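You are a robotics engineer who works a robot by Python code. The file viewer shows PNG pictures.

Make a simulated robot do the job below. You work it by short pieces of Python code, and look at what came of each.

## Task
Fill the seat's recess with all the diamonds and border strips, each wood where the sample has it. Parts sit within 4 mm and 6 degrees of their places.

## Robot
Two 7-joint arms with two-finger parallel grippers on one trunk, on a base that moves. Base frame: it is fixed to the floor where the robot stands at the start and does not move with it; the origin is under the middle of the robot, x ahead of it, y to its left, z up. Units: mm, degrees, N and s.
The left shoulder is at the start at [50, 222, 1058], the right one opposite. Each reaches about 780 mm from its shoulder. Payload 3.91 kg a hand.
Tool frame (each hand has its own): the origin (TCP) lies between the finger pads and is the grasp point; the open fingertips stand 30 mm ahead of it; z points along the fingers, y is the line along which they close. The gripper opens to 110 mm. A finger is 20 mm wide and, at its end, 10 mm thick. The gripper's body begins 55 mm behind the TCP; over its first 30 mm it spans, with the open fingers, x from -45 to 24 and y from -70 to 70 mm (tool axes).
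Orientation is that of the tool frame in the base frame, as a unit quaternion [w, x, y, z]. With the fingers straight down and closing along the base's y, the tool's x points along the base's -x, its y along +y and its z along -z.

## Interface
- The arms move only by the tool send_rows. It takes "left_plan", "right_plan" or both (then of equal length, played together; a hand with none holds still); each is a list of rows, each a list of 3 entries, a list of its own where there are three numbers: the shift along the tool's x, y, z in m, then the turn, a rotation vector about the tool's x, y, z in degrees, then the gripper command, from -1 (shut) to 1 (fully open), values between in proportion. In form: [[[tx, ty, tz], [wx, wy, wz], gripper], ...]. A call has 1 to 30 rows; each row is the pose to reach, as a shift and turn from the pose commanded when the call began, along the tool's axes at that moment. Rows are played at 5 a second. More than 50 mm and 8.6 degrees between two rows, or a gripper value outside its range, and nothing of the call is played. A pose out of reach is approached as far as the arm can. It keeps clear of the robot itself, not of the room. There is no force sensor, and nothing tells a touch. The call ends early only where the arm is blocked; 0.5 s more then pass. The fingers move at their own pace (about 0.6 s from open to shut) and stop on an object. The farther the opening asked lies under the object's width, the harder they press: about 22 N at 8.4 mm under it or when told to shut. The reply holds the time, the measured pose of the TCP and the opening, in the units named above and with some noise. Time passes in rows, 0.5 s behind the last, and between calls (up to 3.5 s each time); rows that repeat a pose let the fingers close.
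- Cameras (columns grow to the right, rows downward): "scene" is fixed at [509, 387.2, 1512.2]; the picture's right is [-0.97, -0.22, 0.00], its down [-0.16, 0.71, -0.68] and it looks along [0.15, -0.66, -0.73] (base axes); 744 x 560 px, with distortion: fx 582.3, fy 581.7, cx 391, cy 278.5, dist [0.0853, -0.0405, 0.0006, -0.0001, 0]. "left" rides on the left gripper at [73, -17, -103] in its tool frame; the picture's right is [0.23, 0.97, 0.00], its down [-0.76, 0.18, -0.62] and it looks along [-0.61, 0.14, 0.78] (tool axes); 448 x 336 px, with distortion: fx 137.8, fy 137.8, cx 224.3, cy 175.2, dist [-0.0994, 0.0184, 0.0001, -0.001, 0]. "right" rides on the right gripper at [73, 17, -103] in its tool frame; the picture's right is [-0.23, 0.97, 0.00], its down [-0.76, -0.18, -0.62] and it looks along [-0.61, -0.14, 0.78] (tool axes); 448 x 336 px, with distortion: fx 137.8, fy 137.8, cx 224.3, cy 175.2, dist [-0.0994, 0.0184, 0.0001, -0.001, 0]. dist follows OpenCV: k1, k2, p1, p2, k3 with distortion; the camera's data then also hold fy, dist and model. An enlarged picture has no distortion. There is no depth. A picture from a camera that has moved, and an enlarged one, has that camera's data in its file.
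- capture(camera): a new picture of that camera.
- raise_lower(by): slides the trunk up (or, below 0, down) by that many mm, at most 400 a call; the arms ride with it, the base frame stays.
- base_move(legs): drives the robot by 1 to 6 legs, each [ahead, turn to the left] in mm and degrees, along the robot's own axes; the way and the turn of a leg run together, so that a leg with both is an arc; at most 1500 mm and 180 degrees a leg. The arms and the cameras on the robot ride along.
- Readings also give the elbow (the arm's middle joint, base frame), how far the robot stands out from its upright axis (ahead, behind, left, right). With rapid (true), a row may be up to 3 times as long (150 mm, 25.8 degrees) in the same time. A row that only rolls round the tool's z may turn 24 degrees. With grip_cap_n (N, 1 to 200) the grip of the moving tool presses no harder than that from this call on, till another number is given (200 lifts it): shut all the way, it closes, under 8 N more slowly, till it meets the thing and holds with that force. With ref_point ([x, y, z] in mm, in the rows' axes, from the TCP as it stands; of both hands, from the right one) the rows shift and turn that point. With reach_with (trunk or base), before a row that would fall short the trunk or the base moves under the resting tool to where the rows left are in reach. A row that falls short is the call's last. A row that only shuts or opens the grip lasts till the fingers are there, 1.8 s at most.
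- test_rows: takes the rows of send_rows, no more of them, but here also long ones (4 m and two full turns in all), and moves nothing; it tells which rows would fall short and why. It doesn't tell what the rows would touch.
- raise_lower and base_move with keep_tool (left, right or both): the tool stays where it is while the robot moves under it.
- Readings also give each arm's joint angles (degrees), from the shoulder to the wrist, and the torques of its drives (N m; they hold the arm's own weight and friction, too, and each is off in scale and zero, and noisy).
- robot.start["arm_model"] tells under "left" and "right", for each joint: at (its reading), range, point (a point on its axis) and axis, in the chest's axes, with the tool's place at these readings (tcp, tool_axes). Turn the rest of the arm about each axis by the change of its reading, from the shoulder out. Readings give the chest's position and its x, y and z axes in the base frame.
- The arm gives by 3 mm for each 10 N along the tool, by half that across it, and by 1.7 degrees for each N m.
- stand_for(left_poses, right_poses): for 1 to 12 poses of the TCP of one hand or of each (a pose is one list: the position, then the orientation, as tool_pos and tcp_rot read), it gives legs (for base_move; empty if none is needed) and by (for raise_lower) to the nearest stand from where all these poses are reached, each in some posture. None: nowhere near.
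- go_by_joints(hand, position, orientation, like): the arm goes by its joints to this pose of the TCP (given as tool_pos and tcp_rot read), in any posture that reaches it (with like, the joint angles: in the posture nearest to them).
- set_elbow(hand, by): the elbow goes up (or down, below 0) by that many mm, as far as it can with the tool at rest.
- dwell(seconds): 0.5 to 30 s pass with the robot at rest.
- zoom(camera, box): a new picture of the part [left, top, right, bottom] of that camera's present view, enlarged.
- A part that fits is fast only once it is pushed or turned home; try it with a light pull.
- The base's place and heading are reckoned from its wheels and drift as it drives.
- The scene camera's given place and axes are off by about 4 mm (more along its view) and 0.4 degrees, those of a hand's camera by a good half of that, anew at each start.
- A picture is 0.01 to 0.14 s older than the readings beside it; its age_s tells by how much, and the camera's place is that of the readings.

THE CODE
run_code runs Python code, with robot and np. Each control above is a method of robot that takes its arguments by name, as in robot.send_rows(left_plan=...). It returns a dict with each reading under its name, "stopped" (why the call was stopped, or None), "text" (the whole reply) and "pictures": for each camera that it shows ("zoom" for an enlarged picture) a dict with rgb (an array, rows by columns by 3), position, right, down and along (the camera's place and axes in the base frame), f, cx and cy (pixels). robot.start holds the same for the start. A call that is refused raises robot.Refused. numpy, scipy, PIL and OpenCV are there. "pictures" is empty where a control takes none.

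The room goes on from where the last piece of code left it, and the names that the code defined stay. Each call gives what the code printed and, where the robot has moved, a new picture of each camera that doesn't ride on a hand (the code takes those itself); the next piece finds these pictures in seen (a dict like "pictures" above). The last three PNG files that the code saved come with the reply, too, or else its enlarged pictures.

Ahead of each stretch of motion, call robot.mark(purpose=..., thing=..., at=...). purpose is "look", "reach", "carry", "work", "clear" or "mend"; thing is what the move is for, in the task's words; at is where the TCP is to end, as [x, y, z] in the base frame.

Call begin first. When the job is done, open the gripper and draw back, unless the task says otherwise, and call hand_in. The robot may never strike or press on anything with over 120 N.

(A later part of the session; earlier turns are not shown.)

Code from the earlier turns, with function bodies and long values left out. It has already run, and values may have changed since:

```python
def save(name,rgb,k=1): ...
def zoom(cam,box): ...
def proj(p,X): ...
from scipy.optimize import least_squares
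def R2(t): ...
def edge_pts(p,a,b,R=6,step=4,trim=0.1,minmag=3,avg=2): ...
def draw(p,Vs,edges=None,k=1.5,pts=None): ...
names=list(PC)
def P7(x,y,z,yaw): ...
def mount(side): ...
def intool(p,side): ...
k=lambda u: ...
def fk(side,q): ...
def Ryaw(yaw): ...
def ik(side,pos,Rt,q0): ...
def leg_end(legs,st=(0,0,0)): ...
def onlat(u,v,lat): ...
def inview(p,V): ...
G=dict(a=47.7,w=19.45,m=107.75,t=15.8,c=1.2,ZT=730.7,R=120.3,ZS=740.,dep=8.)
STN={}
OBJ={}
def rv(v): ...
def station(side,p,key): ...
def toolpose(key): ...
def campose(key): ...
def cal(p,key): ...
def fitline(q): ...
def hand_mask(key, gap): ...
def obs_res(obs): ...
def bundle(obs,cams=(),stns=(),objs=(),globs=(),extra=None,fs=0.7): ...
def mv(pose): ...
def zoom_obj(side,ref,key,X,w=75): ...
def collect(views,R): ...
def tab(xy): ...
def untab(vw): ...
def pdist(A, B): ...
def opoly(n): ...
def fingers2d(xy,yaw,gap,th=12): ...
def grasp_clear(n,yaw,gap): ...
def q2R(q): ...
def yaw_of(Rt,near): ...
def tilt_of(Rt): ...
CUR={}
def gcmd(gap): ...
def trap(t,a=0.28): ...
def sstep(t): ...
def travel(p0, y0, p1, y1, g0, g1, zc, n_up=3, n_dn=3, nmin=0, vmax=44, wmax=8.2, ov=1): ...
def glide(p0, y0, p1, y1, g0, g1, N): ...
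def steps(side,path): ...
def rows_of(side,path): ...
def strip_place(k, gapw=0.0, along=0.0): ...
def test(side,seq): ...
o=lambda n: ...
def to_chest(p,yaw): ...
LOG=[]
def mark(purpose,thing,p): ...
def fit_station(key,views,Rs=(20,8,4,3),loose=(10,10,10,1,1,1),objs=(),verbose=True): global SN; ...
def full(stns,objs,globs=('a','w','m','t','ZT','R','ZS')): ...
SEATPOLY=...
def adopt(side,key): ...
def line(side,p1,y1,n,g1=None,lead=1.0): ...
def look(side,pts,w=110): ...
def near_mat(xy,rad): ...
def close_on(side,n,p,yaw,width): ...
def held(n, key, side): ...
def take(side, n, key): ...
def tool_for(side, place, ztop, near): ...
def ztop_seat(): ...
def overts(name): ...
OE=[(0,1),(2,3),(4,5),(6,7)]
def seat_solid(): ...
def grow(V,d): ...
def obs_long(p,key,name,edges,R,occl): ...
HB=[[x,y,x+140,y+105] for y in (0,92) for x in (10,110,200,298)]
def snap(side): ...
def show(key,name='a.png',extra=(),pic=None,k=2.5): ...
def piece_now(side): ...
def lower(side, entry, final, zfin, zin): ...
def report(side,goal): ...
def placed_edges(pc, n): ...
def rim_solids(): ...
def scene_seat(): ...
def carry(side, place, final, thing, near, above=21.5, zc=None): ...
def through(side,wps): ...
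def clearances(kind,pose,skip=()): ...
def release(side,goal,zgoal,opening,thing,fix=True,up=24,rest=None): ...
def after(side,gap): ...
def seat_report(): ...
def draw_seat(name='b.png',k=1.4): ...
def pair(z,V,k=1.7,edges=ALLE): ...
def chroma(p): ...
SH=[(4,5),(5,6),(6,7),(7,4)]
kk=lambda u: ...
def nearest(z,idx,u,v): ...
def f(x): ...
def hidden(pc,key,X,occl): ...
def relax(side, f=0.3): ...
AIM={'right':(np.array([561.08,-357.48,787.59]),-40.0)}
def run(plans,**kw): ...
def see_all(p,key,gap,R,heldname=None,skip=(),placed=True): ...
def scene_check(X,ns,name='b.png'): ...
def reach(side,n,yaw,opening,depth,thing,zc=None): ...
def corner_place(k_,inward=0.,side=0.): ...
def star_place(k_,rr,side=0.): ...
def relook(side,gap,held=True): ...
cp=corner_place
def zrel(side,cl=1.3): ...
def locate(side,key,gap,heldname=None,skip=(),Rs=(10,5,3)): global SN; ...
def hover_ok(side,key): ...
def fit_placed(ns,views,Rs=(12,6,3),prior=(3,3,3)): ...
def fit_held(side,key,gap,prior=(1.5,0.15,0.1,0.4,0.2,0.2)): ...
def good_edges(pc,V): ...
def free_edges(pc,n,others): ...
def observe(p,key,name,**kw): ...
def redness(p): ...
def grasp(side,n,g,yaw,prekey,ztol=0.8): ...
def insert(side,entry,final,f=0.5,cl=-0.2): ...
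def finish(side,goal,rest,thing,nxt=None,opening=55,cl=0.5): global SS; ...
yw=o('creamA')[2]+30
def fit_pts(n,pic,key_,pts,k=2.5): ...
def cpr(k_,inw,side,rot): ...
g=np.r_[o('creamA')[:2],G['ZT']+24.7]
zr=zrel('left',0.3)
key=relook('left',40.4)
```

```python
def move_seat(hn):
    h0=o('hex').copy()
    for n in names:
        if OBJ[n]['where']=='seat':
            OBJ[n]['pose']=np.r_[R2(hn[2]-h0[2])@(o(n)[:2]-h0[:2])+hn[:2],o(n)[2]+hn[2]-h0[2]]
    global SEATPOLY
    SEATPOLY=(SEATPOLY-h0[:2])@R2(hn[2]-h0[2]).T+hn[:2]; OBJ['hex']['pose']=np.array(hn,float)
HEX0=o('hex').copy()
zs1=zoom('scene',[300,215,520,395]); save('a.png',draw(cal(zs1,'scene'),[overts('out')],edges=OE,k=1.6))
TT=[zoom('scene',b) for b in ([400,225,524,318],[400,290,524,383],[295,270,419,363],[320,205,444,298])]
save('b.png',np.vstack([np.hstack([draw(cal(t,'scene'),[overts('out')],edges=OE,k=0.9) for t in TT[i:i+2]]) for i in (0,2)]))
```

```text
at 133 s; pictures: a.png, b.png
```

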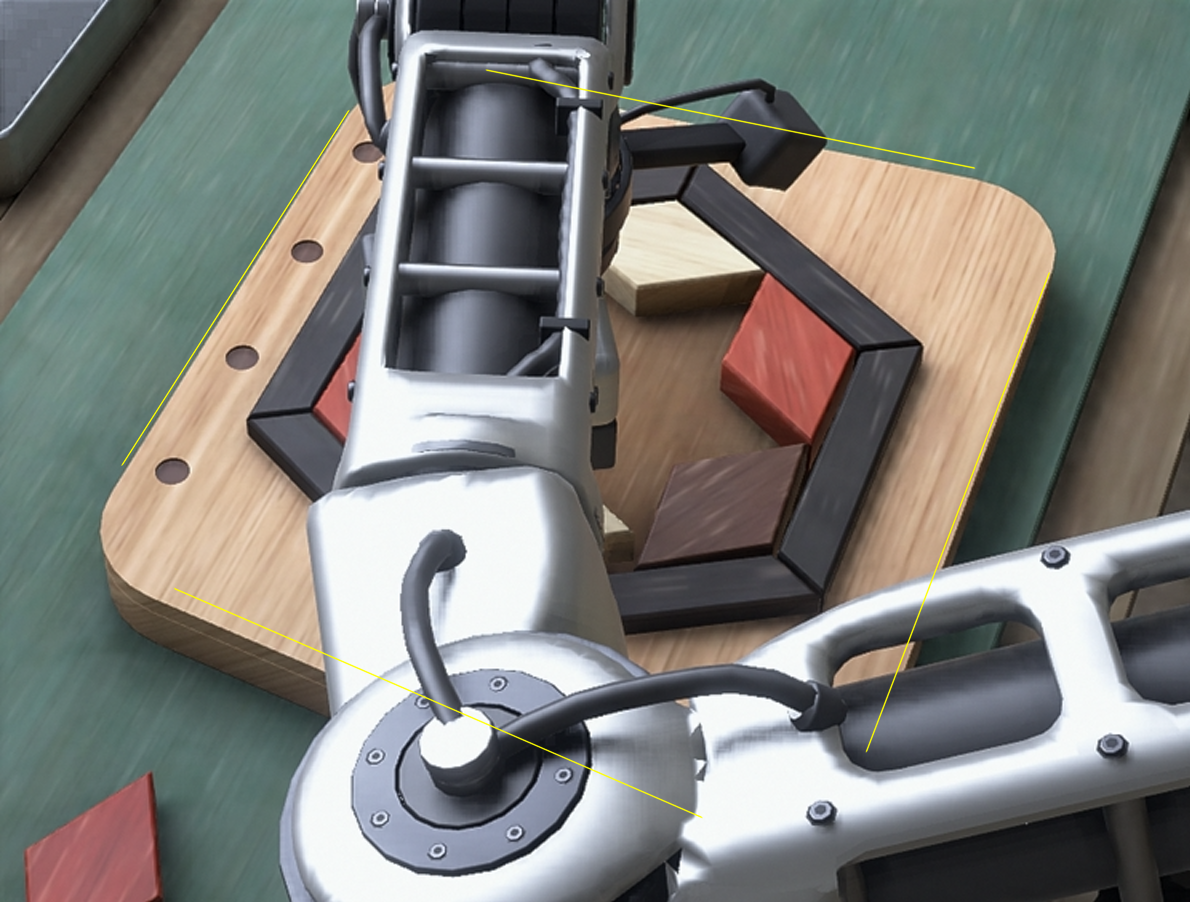

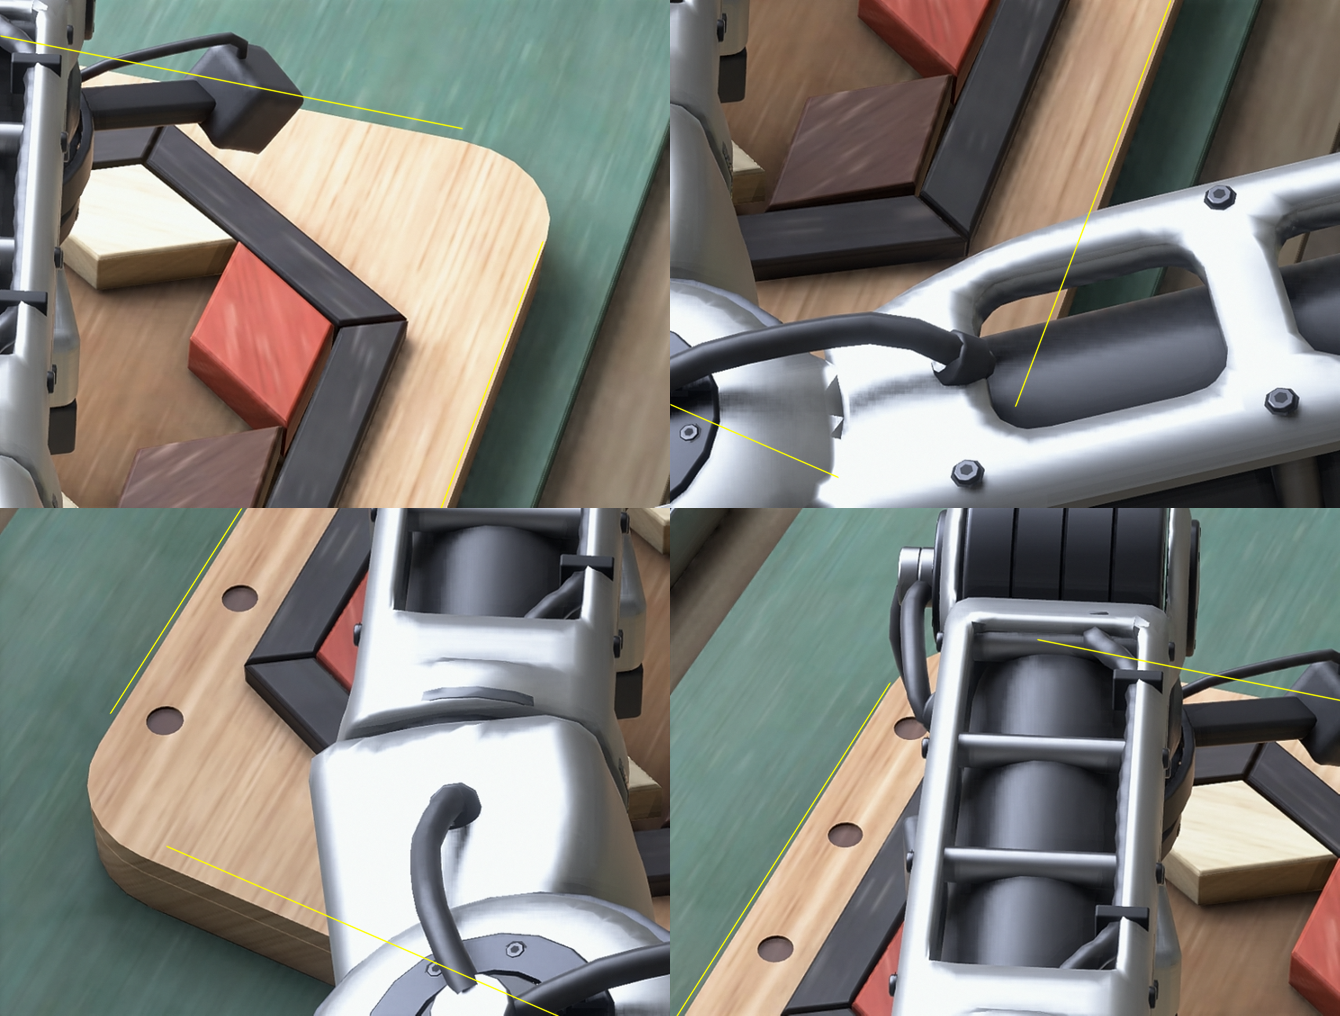

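```python
pc=cal(zs1,'scene'); kk=lambda u:(np.array(u,float)+.5)/1.6-.5
segs={(6,7):((845,154),(960,176)),(4,5):((1040,300),(952,540)),(0,1):((335,143),(135,452)),(2,3):((180,609),(318,671))}
ob=[]
for (i,j),(a,b) in segs.items():
    q=edge_pts(pc,kk(a),kk(b),R=4,step=3,trim=0.02); f_=fitline(q)
    ob.append(dict(key='scene',obj='out',i=i,j=j,ray=np.c_[(f_[0]-[zs1['cx'],zs1['cy']])/zs1['f'],np.ones(2)],wt=zs1['f']))
s,sd=bundle(ob,objs=('hex',),fs=20); s,sd=bundle(ob,objs=('hex',)); hn=o('hex').copy(); print(hn-HEX0,sd,obs_res(ob).round(2).tolist())
OBJ['hex']['pose']=HEX0.copy(); move_seat(hn)
STN[key]['n'][:]=0; STN[key]['n'][:3]=[0.3,0,-0.6]
ob=locate('left',key,40.4,'H',skip=('creamA','redB','brownA'),Rs=(14,8,4,3))
CUR['left'].update(p=AIM['left'][0],yaw=AIM['left'][1]); adopt('left',key)
vw=[(t,key,40.4) for t in STN[key]['tiles']+[STN[key]['mid']]]
show(key,extra=('H',)); save('b.png',draw(cal(zs1,'scene'),[overts(n) for n in names if OBJ[n]['where']=='seat']+[overts('H')],edges=SH,k=1.6))
report('left',cp(1)); print(clearances('d',piece_now('left')[0])); print(LOG[-1]['left_joint torques'],LOG[-2]['left_joint torques'])
```

```text
[-0.42  6.48  0.35] [0.16 0.18 0.12] [[-0.04, -0.04], [-0.02, 0.09], [0.12, -0.02], [0.03, -0.09]]
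l75 n [-1.71 -1.33 -0.82  0.03 -0.16 -0.14] sd [0.09 0.1  0.08 0.06 0.05 0.04] edges 33 med 0.28 bad 0
left seen-aim [-1.07 -3.61  1.68] 0.08 tilt [ 0.07 -0.39]
piece-goal (own axes) [-1.56 10.22] turn -0.27 above floor 7.4
{'brownA': 2.04, 'redB': -3.39}
[9.5, 2.93, 4.23, -0.27, 0.0, -0.93, -0.04] [10.98, 0.32, 6.17, 0.24, 0.12, -0.02, 0.04]
at 133 s; pictures: a.png, b.png
```

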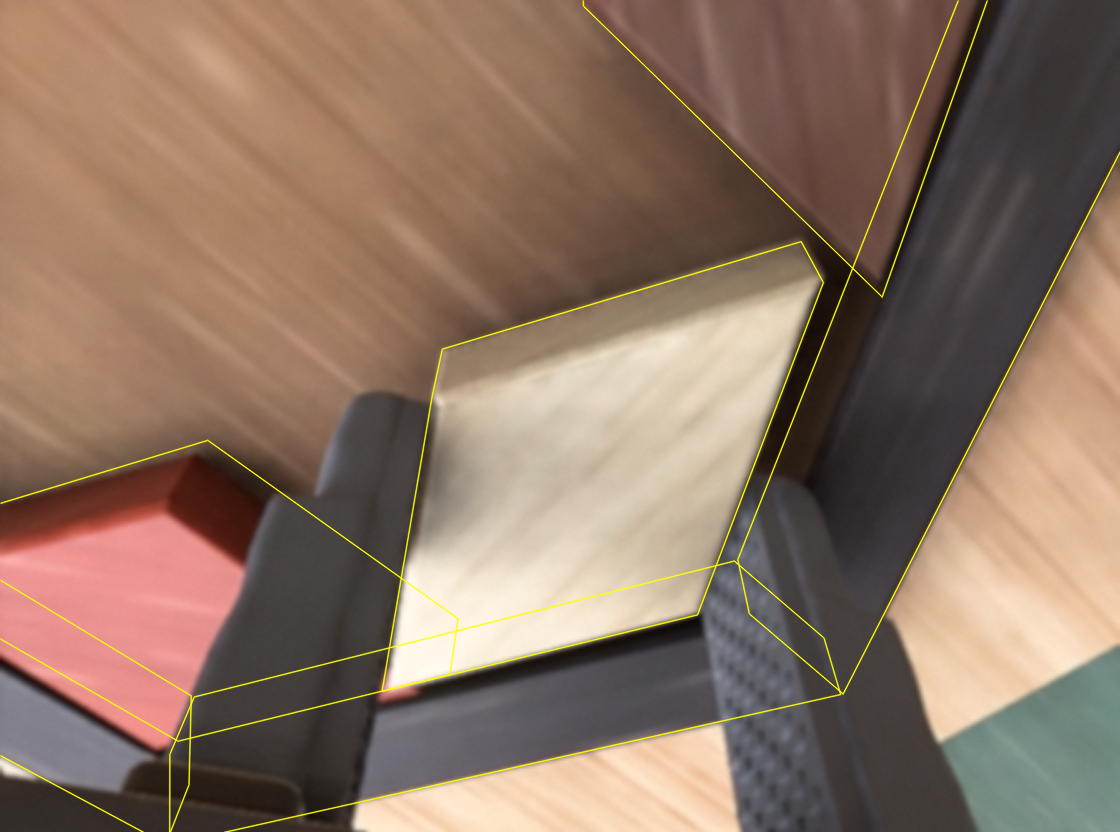

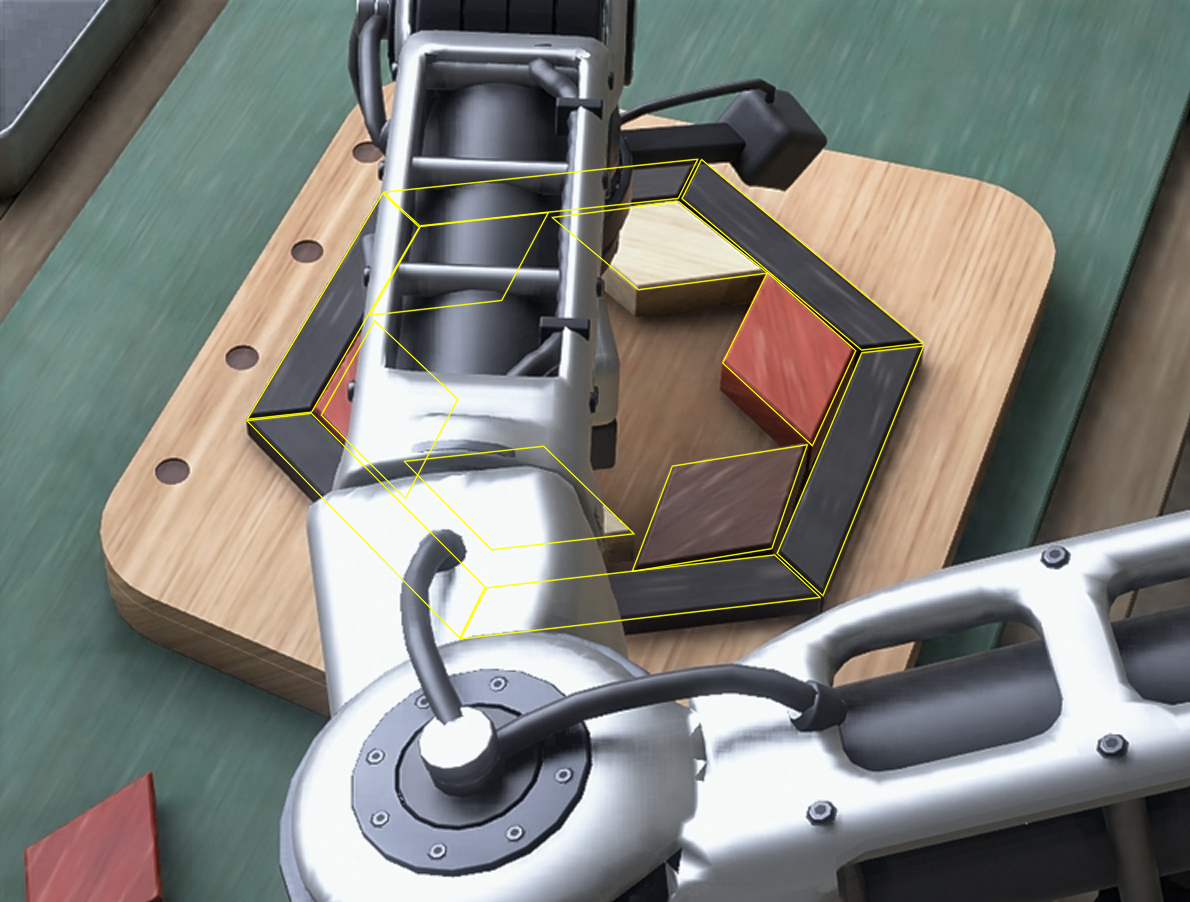

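```python
import inspect
print(STN['l75'].keys())
show('l75','a.png',k=2.5)
p=robot.capture(camera='scene')['pictures']['scene']
from PIL import Image
Image.fromarray(p['rgb']).resize((1488,1120)).save('b.png')
for n in names: print(n,OBJ[n]['where'],tab(o(n)) if OBJ[n]['where']=='seat' else o(n))
print(o('hex'))
```

```text
dict_keys(['side', 'Rt', 'pt', 'n', 'ref', 'tiles', 'mid'])
brownA seat [-60.29  35.85]
redA mat [733.21 -66.41 -99.35]
redB seat [59.71 36.26]
creamA mat [ 807.34 -234.41  -92.17]
creamB mat [ 733.7  -615.39 -101.99]
creamC mat [ 718.06 -702.16  170.51]
brownB mat [ 626.85 -685.82  -95.25]
redC seat [-60.71 -36.67]
creamD seat [ -0.25 -71.07]
brownC mat [ 533.6  -658.15  149.41]
brownD seat [ 62.97 -36.24]
redD mat [ 443.84 -653.6   -94.4 ]
s1 seat [93.27  0.45]
s2 seat [46.74 80.73]
s3 seat [-46.36  80.77]
s4 seat [-93.22  -0.06]
s5 seat [ 47.25 -80.45]
s6 seat [-46.44 -81.14]
[ 619.34 -281.46   -9.64]
at 133 s; pictures: a.png, b.png
```

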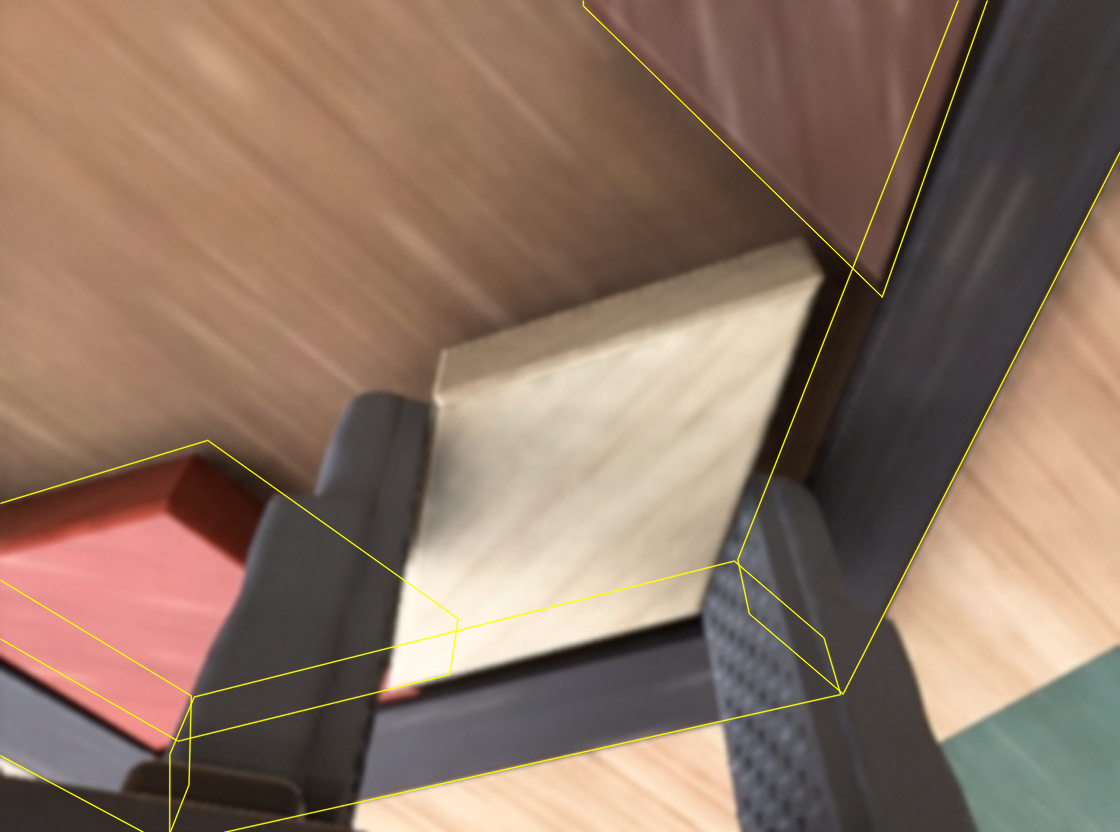

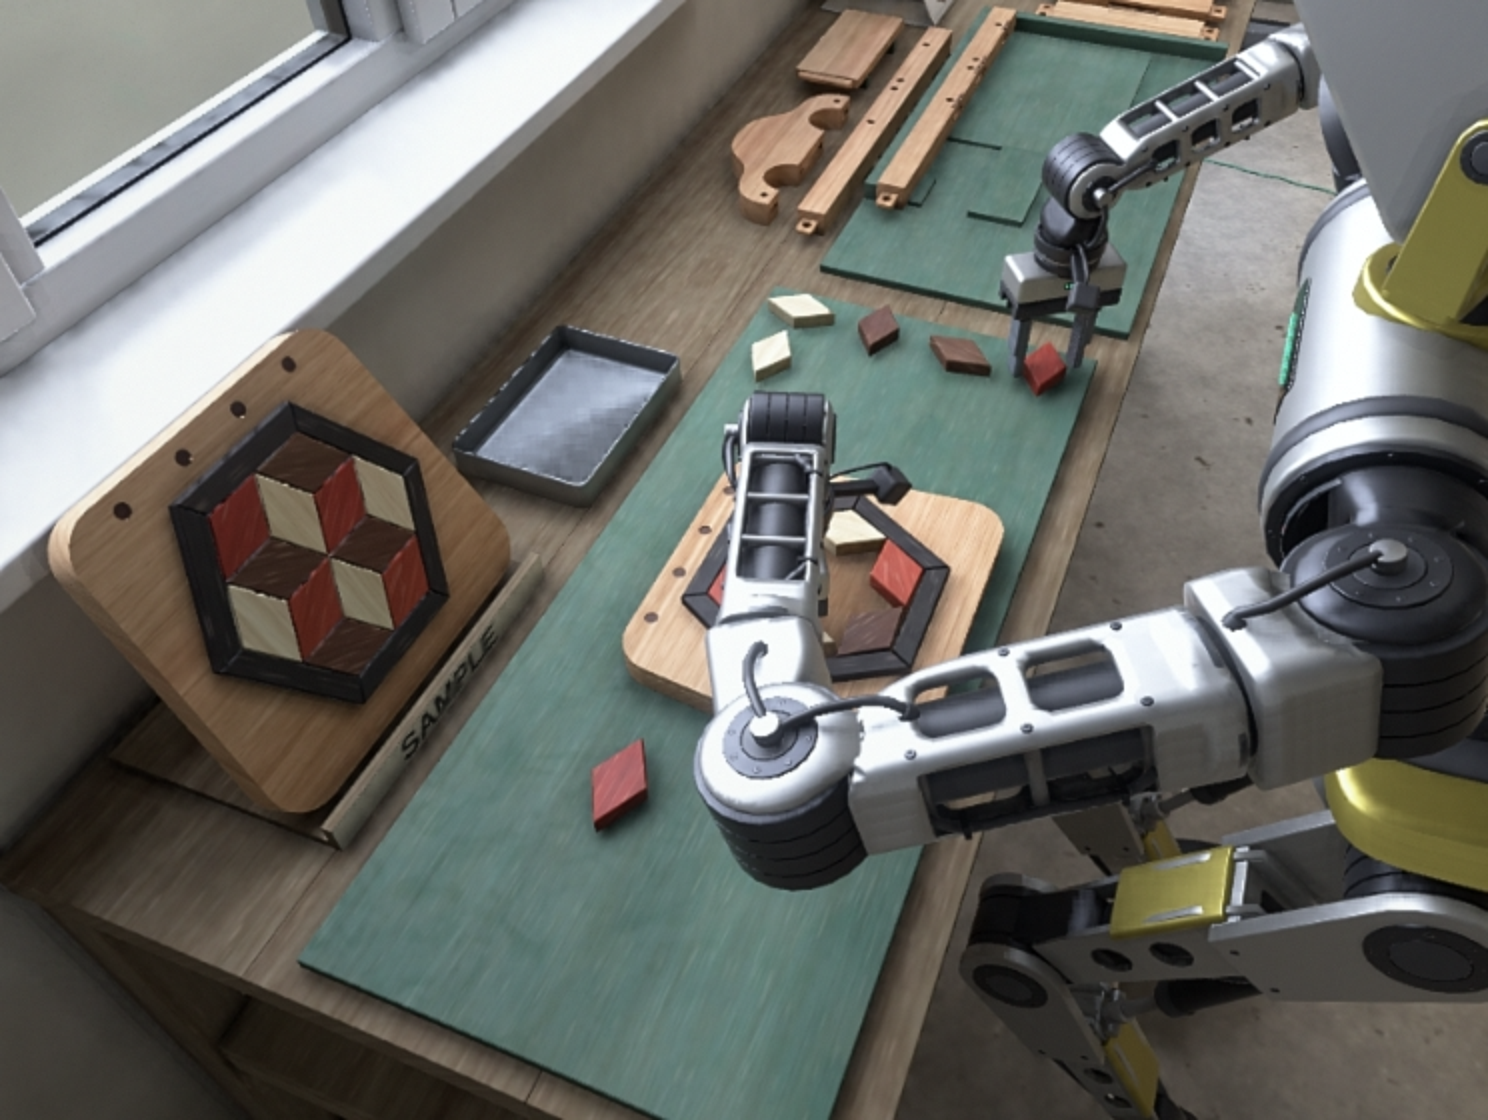

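```python
OBJ['redB']['pose']=cp(0,0.5)
SS=scene_seat()
key='l75'
views=[(p,'scene',None) for p in SS]
Image.fromarray(SS[0]['rgb']).save('a.png')
ims=[]
for p in SS:
    pc=cal(p,'scene'); ims.append(np.array(draw(pc,[overts(n) for n in names if OBJ[n]['where']=='seat' and inview(pc,overts(n))],k=1)))
print([i.shape for i in ims])
save('a.png',np.vstack([np.hstack([ims[3],ims[1]])[:, :],np.hstack([ims[2],ims[0]])]))
show(key,'b.png')
print(HB)
```

```text
[(564, 744, 3), (564, 744, 3), (564, 744, 3), (564, 744, 3)]
[[10, 0, 150, 105], [110, 0, 250, 105], [200, 0, 340, 105], [298, 0, 438, 105], [10, 92, 150, 197], [110, 92, 250, 197], [200, 92, 340, 197], [298, 92, 438, 197]]
at 133 s; pictures: a.png, b.png
```

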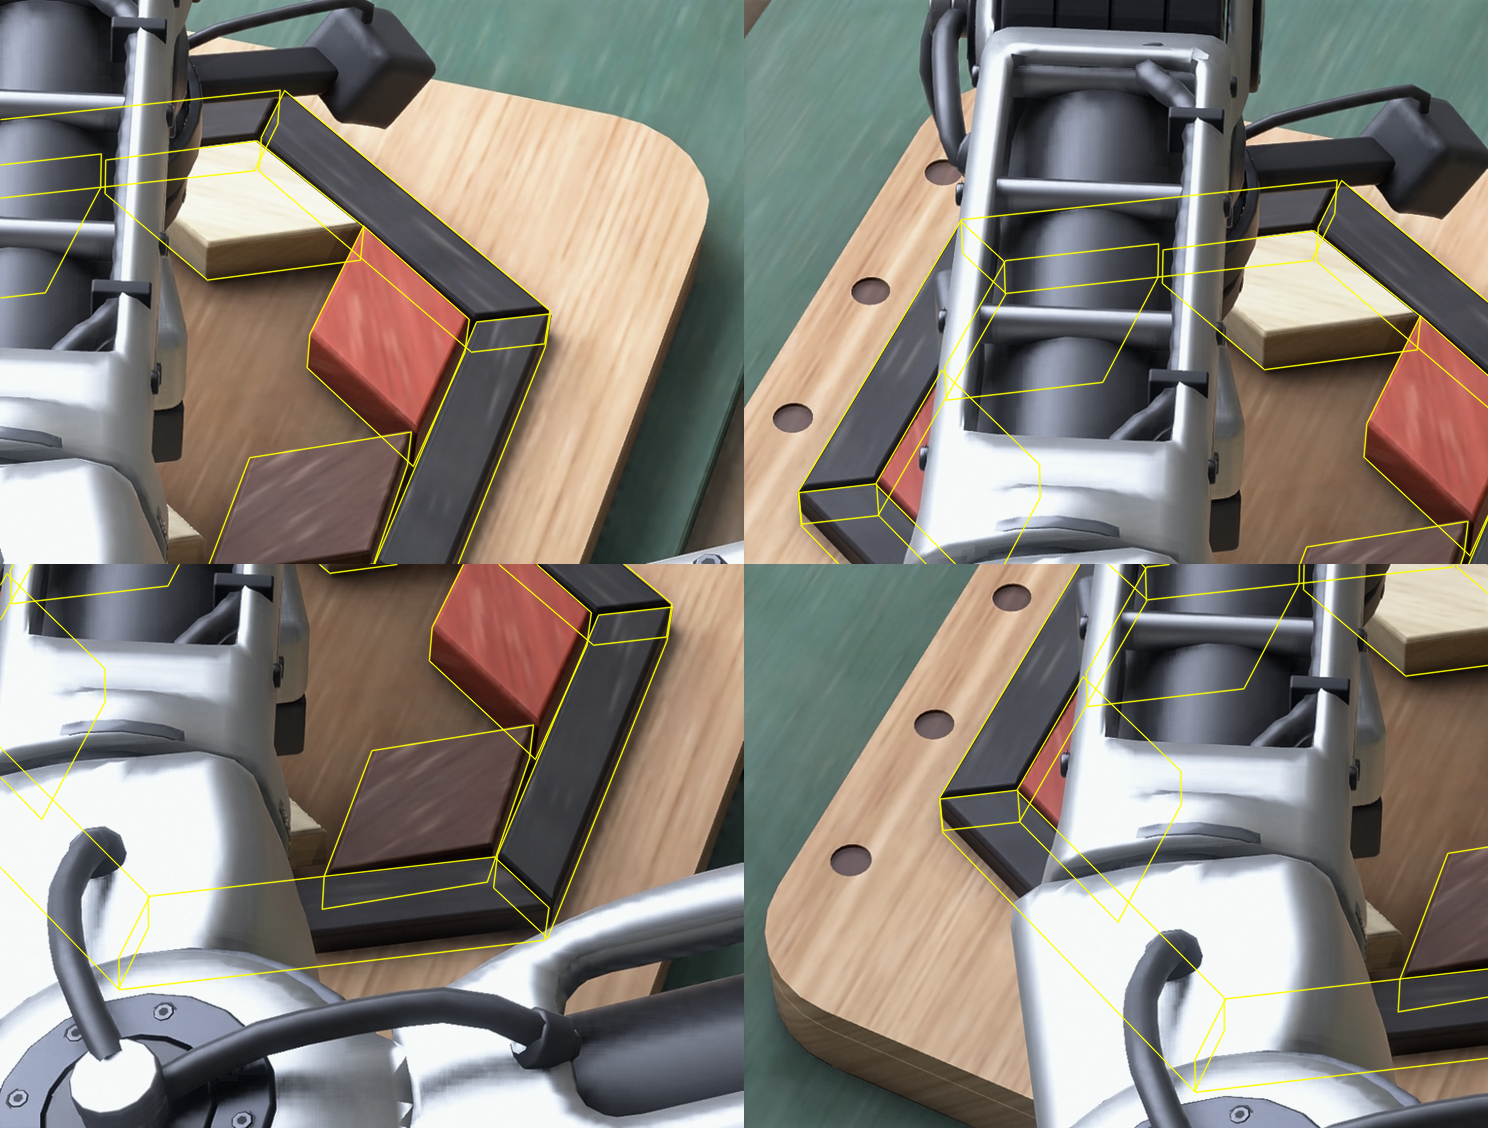

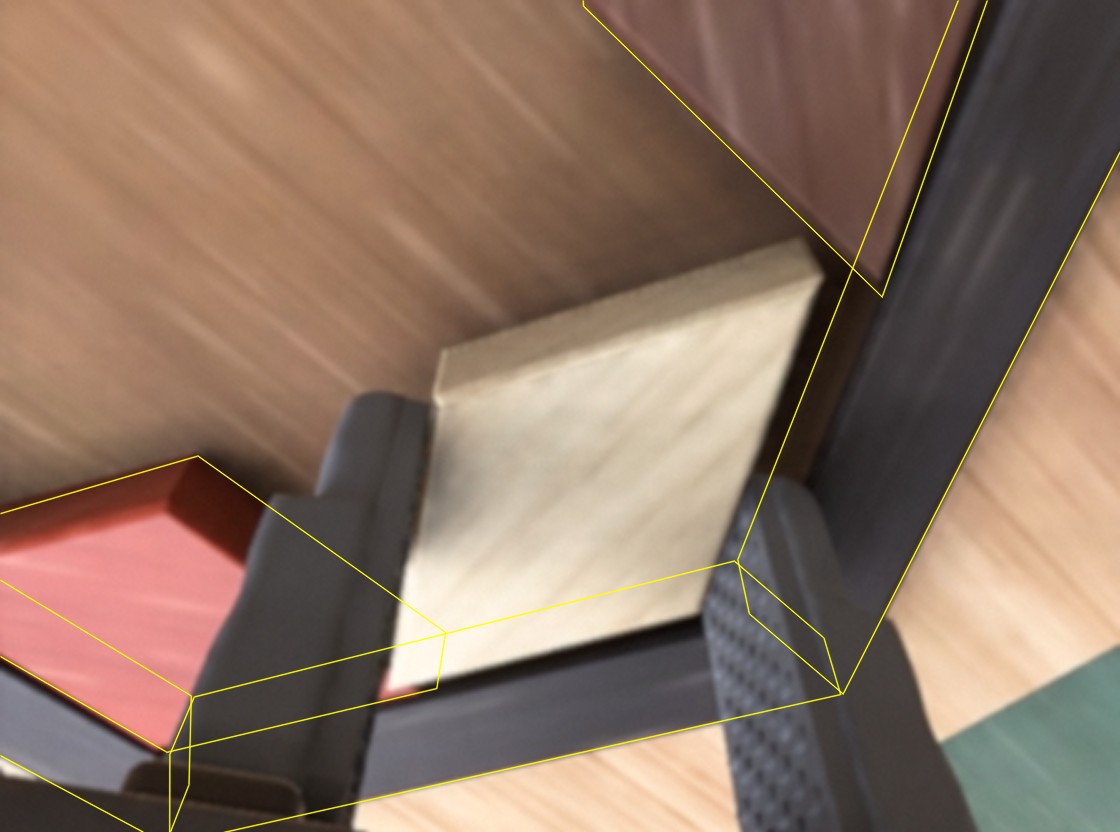

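```python
ps,z_=piece_now('left'); print(ps,z_-ztop_seat(),clearances('d',ps)); report('left',cp(1))
for inw in (13,10,6,3,1):
    for sd_ in (-1.5,-0.5,0,0.5):
        print(inw,sd_,clearances('d',cp(1,inw,sd_)))
print(G)
```

```text
[ 631.43 -219.57  350.09] 7.4024388285695295 {'brownA': 2.04, 'redB': 0.13}
piece-goal (own axes) [-1.56 10.22] turn -0.27 above floor 7.4
13 -1.5 {'brownA': 1.81, 'redB': 0.19}
13 -0.5 {'brownA': 0.82, 'redB': 1.19}
13 0 {'brownA': 0.32, 'redB': 1.69}
13 0.5 {'brownA': -0.18, 'redB': 2.19}
10 -1.5 {'brownA': 1.98, 'redB': 0.19}
10 -0.5 {'brownA': 0.99, 'redB': 1.19}
10 0 {'brownA': 0.49, 'redB': 1.69}
10 0.5 {'brownA': -0.01, 'redB': 2.19}
6 -1.5 {'brownA': 2.21, 'redB': 0.19, 's2': 3.98}
6 -0.5 {'brownA': 1.21, 'redB': 1.19, 's2': 4.47, 's3': 4.96}
6 0 {'brownA': 0.71, 'redB': 1.69, 's2': 4.72, 's3': 4.71}
6 0.5 {'brownA': 0.21, 'redB': 2.19, 's2': 4.96, 's3': 4.46}
3 -1.5 {'brownA': 2.38, 'redB': 0.19, 's2': 1.37, 's3': 2.85}
3 -0.5 {'brownA': 1.38, 'redB': 1.19, 's2': 1.86, 's3': 2.35}
3 0 {'brownA': 0.88, 'redB': 1.69, 's2': 2.11, 's3': 2.11}
3 0.5 {'brownA': 0.39, 'redB': 2.19, 's2': 2.36, 's3': 1.86}
1 -1.5 {'brownA': 2.5, 'redB': 0.5, 's2': -0.37, 's3': 1.12}
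1 -0.5 {'brownA': 1.5, 'redB': 1.19, 's2': 0.12, 's3': 0.62}
1 0 {'brownA': 1.0, 'redB': 1.69, 's2': 0.37, 's3': 0.37}
1 0.5 {'brownA': 0.5, 'redB': 2.19, 's2': 0.62, 's3': 0.12}
{'a': 47.20696639710643, 'w': 19.177852692346967, 'm': 106.69366321815572, 't': 15.882826736567885, 'c': 1.2, 'ZT': 731.9635792238427, 'R': 119.00771771622115, 'ZS': 740.777478001071, 'dep': 8.0, 'cb': 1.15, 'vf': 134.9707950769803, 'vn': -134.81763391446322, 'wf': 131.84420455072942, 'wn': 158.1589301363045}
at 133 s; pictures: none, as the robot has not moved
```

```python
relax('left',1.0)
mark('mend','cream diamond',tool_for('left',cp(1,0.6,-0.3),ztop_seat()+6,20)[0])
r=through('left',[(cp(1,9.5,-0.8),8.0),(cp(1,9.5,-0.1),9.5),(cp(1,7,-0.2),9.5),(cp(1,4.0,-0.3),9.3)])
key=relook('left',r['left_finger_gap']); ps,z_=piece_now('left'); report('left',cp(1)); print('finger clearance',CUR['left']['p'][2]-30-ztop_seat(),clearances('d',ps))
show(key,'a.png'); draw_seat()
```

```text
left t 134.5 aim [ 632.49 -212.81  783.69] 20.36 read-aim [-0.09  0.21 -0.79] 0.38 tilt [-0.11 -0.02] gap 40.4 q [73.5, 32.5, -86.8, 104.8, 75.3, -88.2, 102.2] chest [214.4, -242.5, 1061.5]
l76 n [-0.1  -1.98 -0.14  0.07 -0.04 -0.14] sd [0.09 0.1  0.08 0.06 0.05 0.04] edges 36 med 0.37 bad 5
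in hand [-0.28  0.33  0.14  0.02  0.19  0.21] sd [0.15 0.1  0.1  0.25 0.19 0.19] edges 9 med 0.33
left seen-aim [-0.11 -1.03 -0.69] 0.23 tilt [-0.11  0.08]
piece-goal (own axes) [-0.32  5.01] turn 0.23 above floor 8.61
finger clearance 3.1878582937782767 {'brownA': 1.08, 'redB': 1.37, 's2': 3.75, 's3': 3.96}
at 135 s; pictures: scene, a.png, b.png
```

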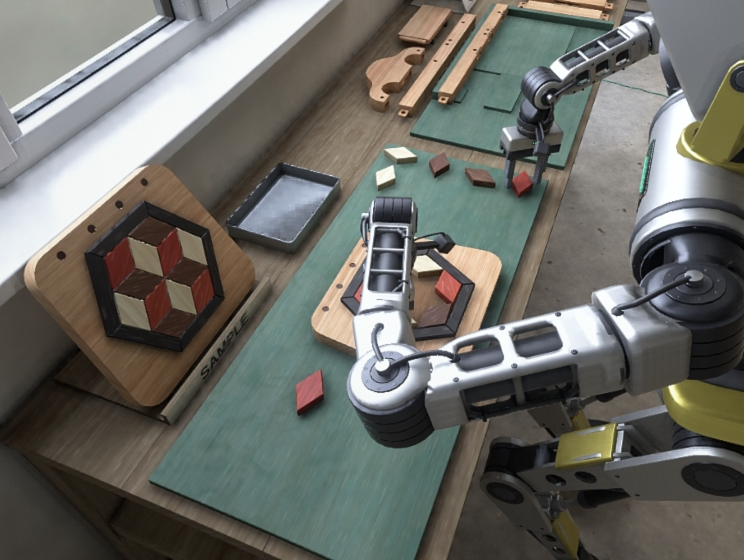

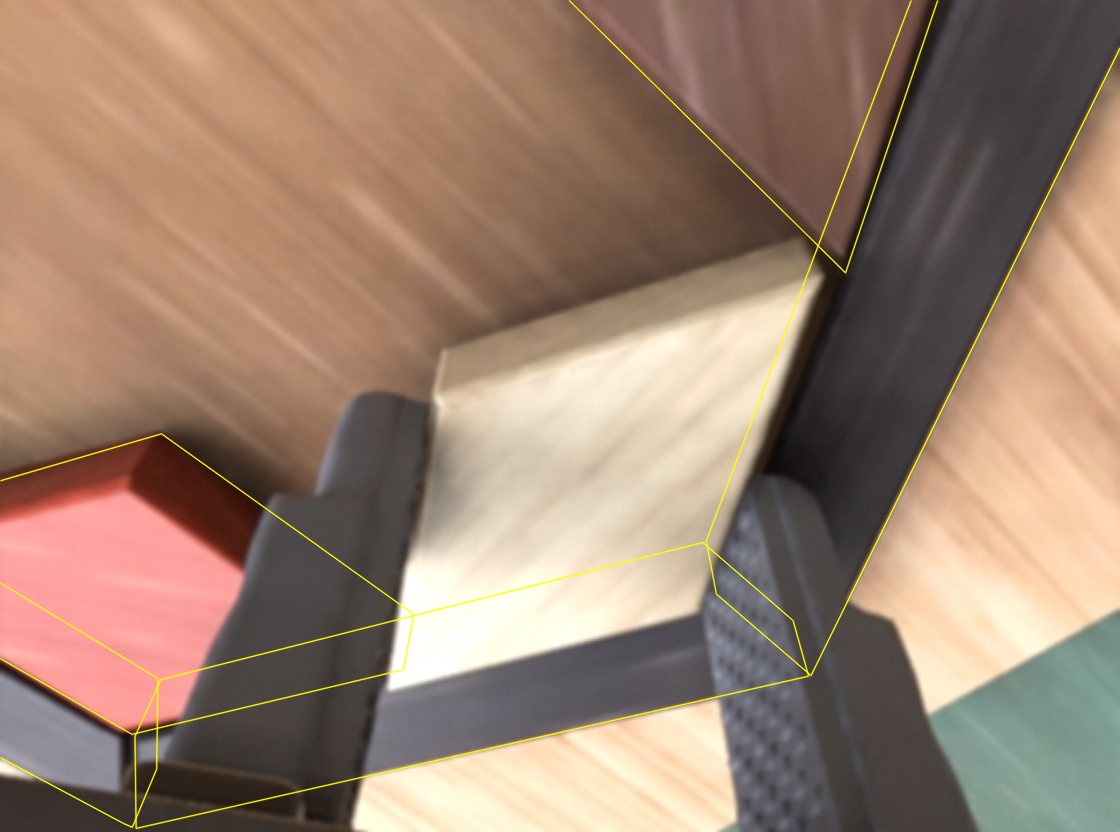

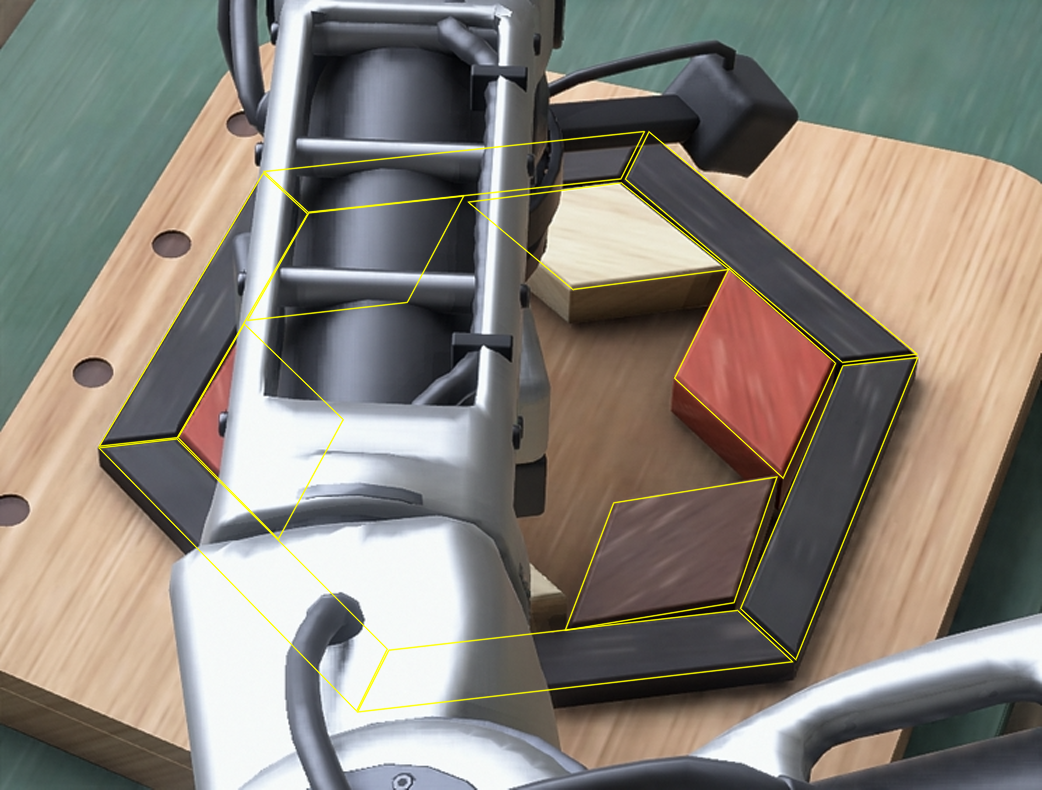

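```python
mark('carry','cream diamond',tool_for('left',cp(1,0.6,-0.2),ztop_seat()+6,20)[0])
r=through('left',[(cp(1,2.5,-0.25),8.0),(cp(1,0.9,-0.2),6.3),(cp(1,0.7,-0.2),5.2)])
key=relook('left',r['left_finger_gap']); ps,z_=piece_now('left'); report('left',cp(1)); print('finger clearance',CUR['left']['p'][2]-30-ztop_seat(),clearances('d',ps))
show(key,'a.png'); draw_seat()
```

```text
left t 135.2 aim [ 632.94 -209.54  779.59] 20.36 read-aim [1.76 0.34 2.41] -0.21 tilt [-0.13  0.09] gap 40.4 q [73.4, 33.1, -86.8, 104.9, 75.2, -87.9, 101.2] chest [214.2, -242.7, 1061.5]
l77 n [-0.94 -2.17 -0.43  0.02 -0.04 -0.12] sd [0.1  0.1  0.09 0.06 0.06 0.04] edges 35 med 0.36 bad 5
in hand [-0.17  0.26  0.13  0.12  0.18  0.2 ] sd [0.15 0.1  0.1  0.25 0.19 0.19] edges 9 med 0.23
left seen-aim [ 0.38 -1.21  2.44] -0.29 tilt [-0.12  0.06]
piece-goal (own axes) [-0.72  1.8 ] turn -0.29 above floor 7.64
finger clearance 2.21661888383278 {'brownA': 1.68, 'redB': 0.97, 's2': 0.65, 's3': 1.39}
at 135 s; pictures: scene, a.png, b.png
```

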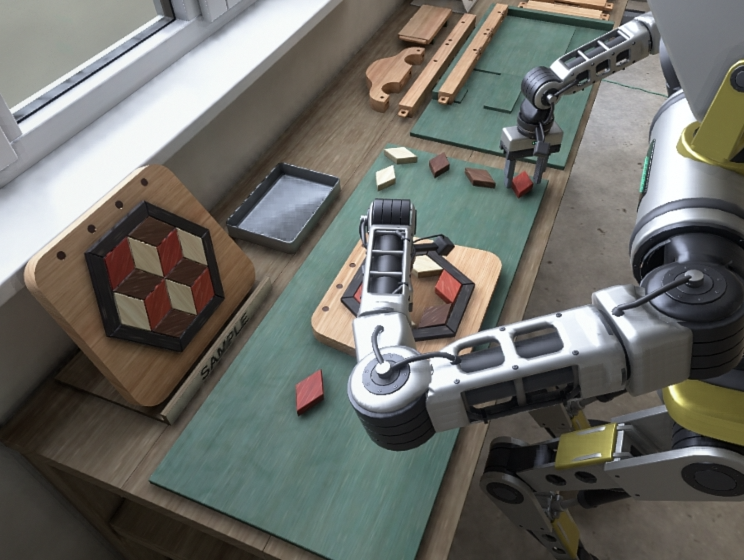

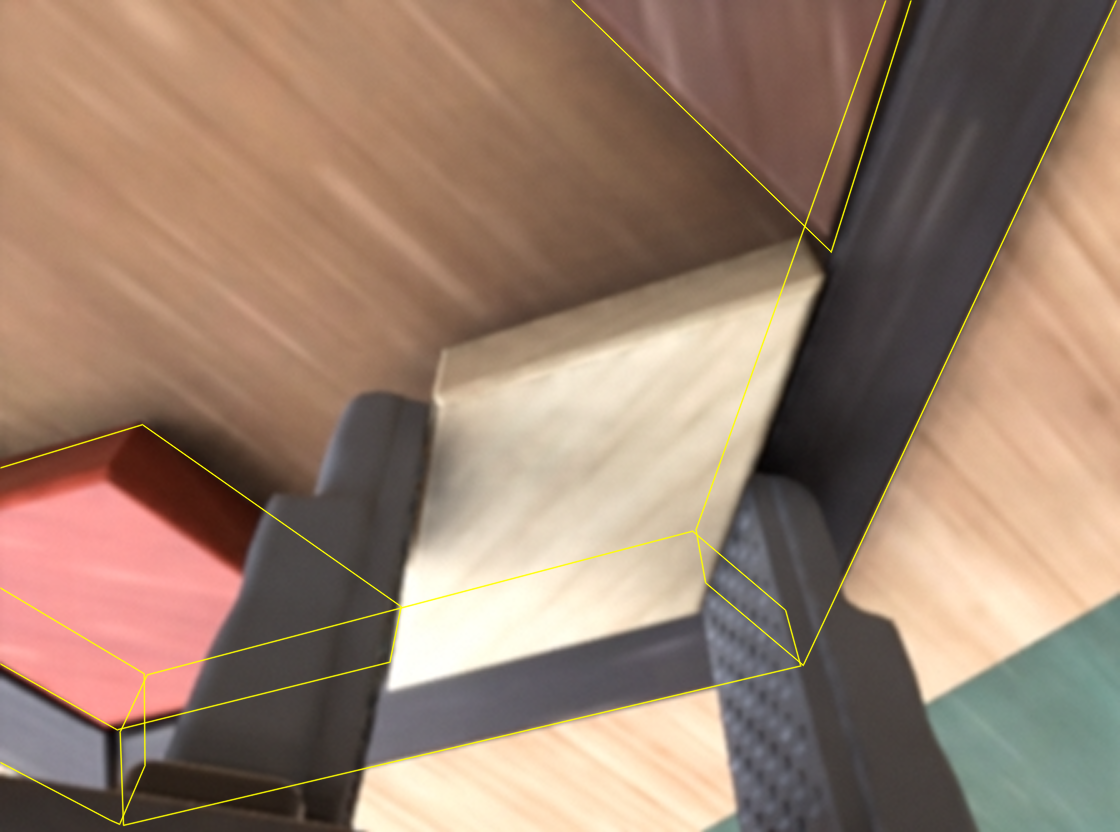

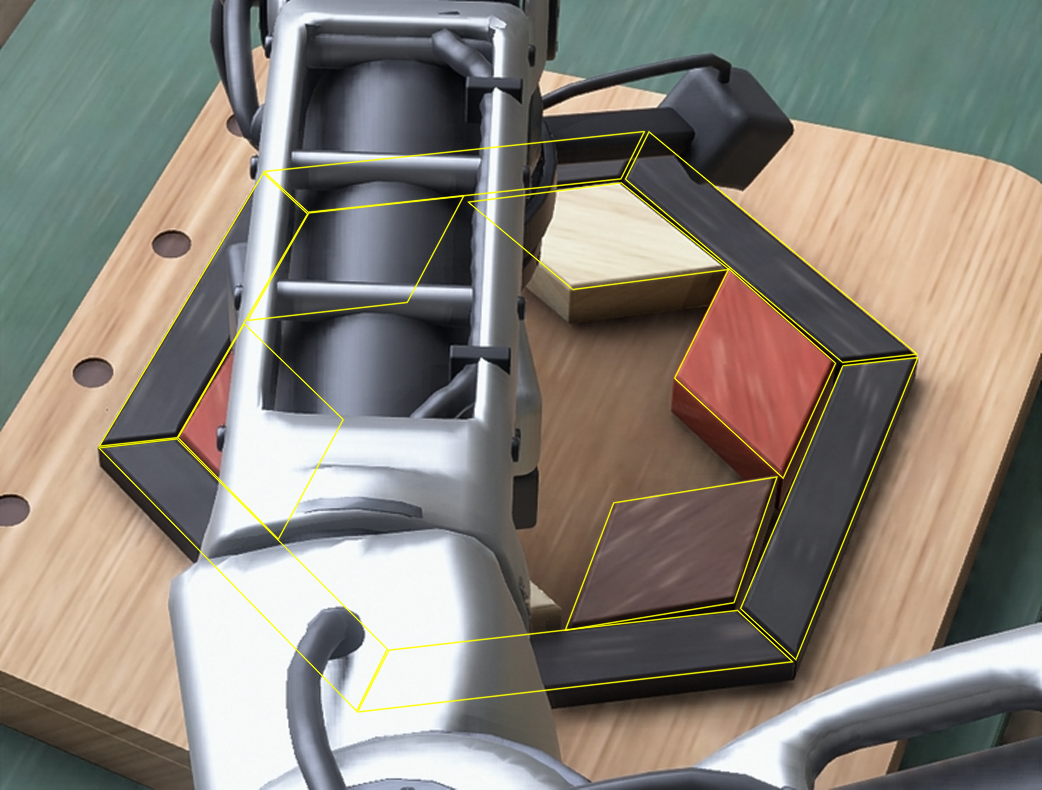

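```python
for k_,s_ in STN.items():
    try:
        pt,Rt=toolpose(k_)
    except Exception as e: continue
    if np.linalg.norm(pt[:2]-o('hex')[:2])<130 and pt[2]<790: print(k_,tab(np.r_[pt[:2],0]),'clear',round(pt[2]-30-ztop_seat(),2),'read',round(s_['pt'][2]-30-ztop_seat(),2),'yaw',round(yaw_of(Rt,0),1))
for r in LOG[-8:]:
    print(r['time_s'],[ (k,v) for k,v in r.items() if 'left' in k and 'torq' in k])
z=zoom('left',[225,135,275,185]); save('a.png',z['rgb'],2)
```

```text
l13 [47.78 73.69] clear 5.39 read 5.39 yaw -40.3
l14 [47.21 73.22] clear 5.55 read 5.39 yaw -40.3
l15 [48.9  73.77] clear -6.26 read -6.87 yaw -39.8
l20 [94.09 -6.21] clear -6.19 read -5.85 yaw -100.3
l25 [-45.14  74.7 ] clear -5.48 read -5.98 yaw -159.9
r31 [-46.39 -86.02] clear 5.09 read 4.4 yaw -39.8
r32 [-44.89 -87.21] clear -6.25 read -6.31 yaw -39.7
r37 [ 48.01 -87.  ] clear 4.42 read 3.34 yaw -160.3
r38 [ 48.84 -86.75] clear -6.23 read -6.4 yaw -159.8
r43 [-89.86  -4.99] clear 4.11 read 3.72 yaw -100.1
r44 [-91.96  -5.02] clear -6.76 read -6.2 yaw -99.8
r49 [ 64.8  -42.39] clear 2.29 read 2.66 yaw -100.2
r54 [-60.57 -42.16] clear 2.17 read 2.08 yaw -100.0
r59 [  1.58 -78.26] clear 2.25 read 2.66 yaw -39.9
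l65 [63.04 29.74] clear 2.19 read 3.78 yaw -99.6
l70 [-60.01  29.5 ] clear 2.27 read 3.88 yaw -100.1
l75 [ 2.67 63.81] clear 1.98 read 2.79 yaw 20.1
l76 [ 1.54 68.85] clear 3.19 read 3.33 yaw 20.6
l77 [ 1.95 72.05] clear 2.22 read 2.64 yaw 20.1
123.3 [('left_joint torques', [7.87, 1.23, 4.27, -0.14, 0.34, -0.2, -0.09])]
125.1 [('left_joint torques', [10.05, 0.45, 5.84, 0.36, 0.23, -0.15, 0.03])]
127.6 [('left_joint torques', [14.92, 0.43, 3.78, 0.14, 0.15, -0.06, 0.09])]
128.5 [('left_joint torques', [14.91, 0.81, 4.03, -0.03, 0.19, -0.13, 0.04])]
131.5 [('left_joint torques', [10.98, 0.32, 6.17, 0.24, 0.12, -0.02, 0.04])]
133.4 [('left_joint torques', [9.5, 2.93, 4.23, -0.27, 0.0, -0.93, -0.04])]
134.5 [('left_joint torques', [10.52, 0.87, 6.24, 0.45, 0.19, -0.04, -0.03])]
135.2 [('left_joint torques', [10.44, 1.69, 4.97, -0.14, 0.07, -0.29, -0.03])]
at 135 s; pictures: a.png
```

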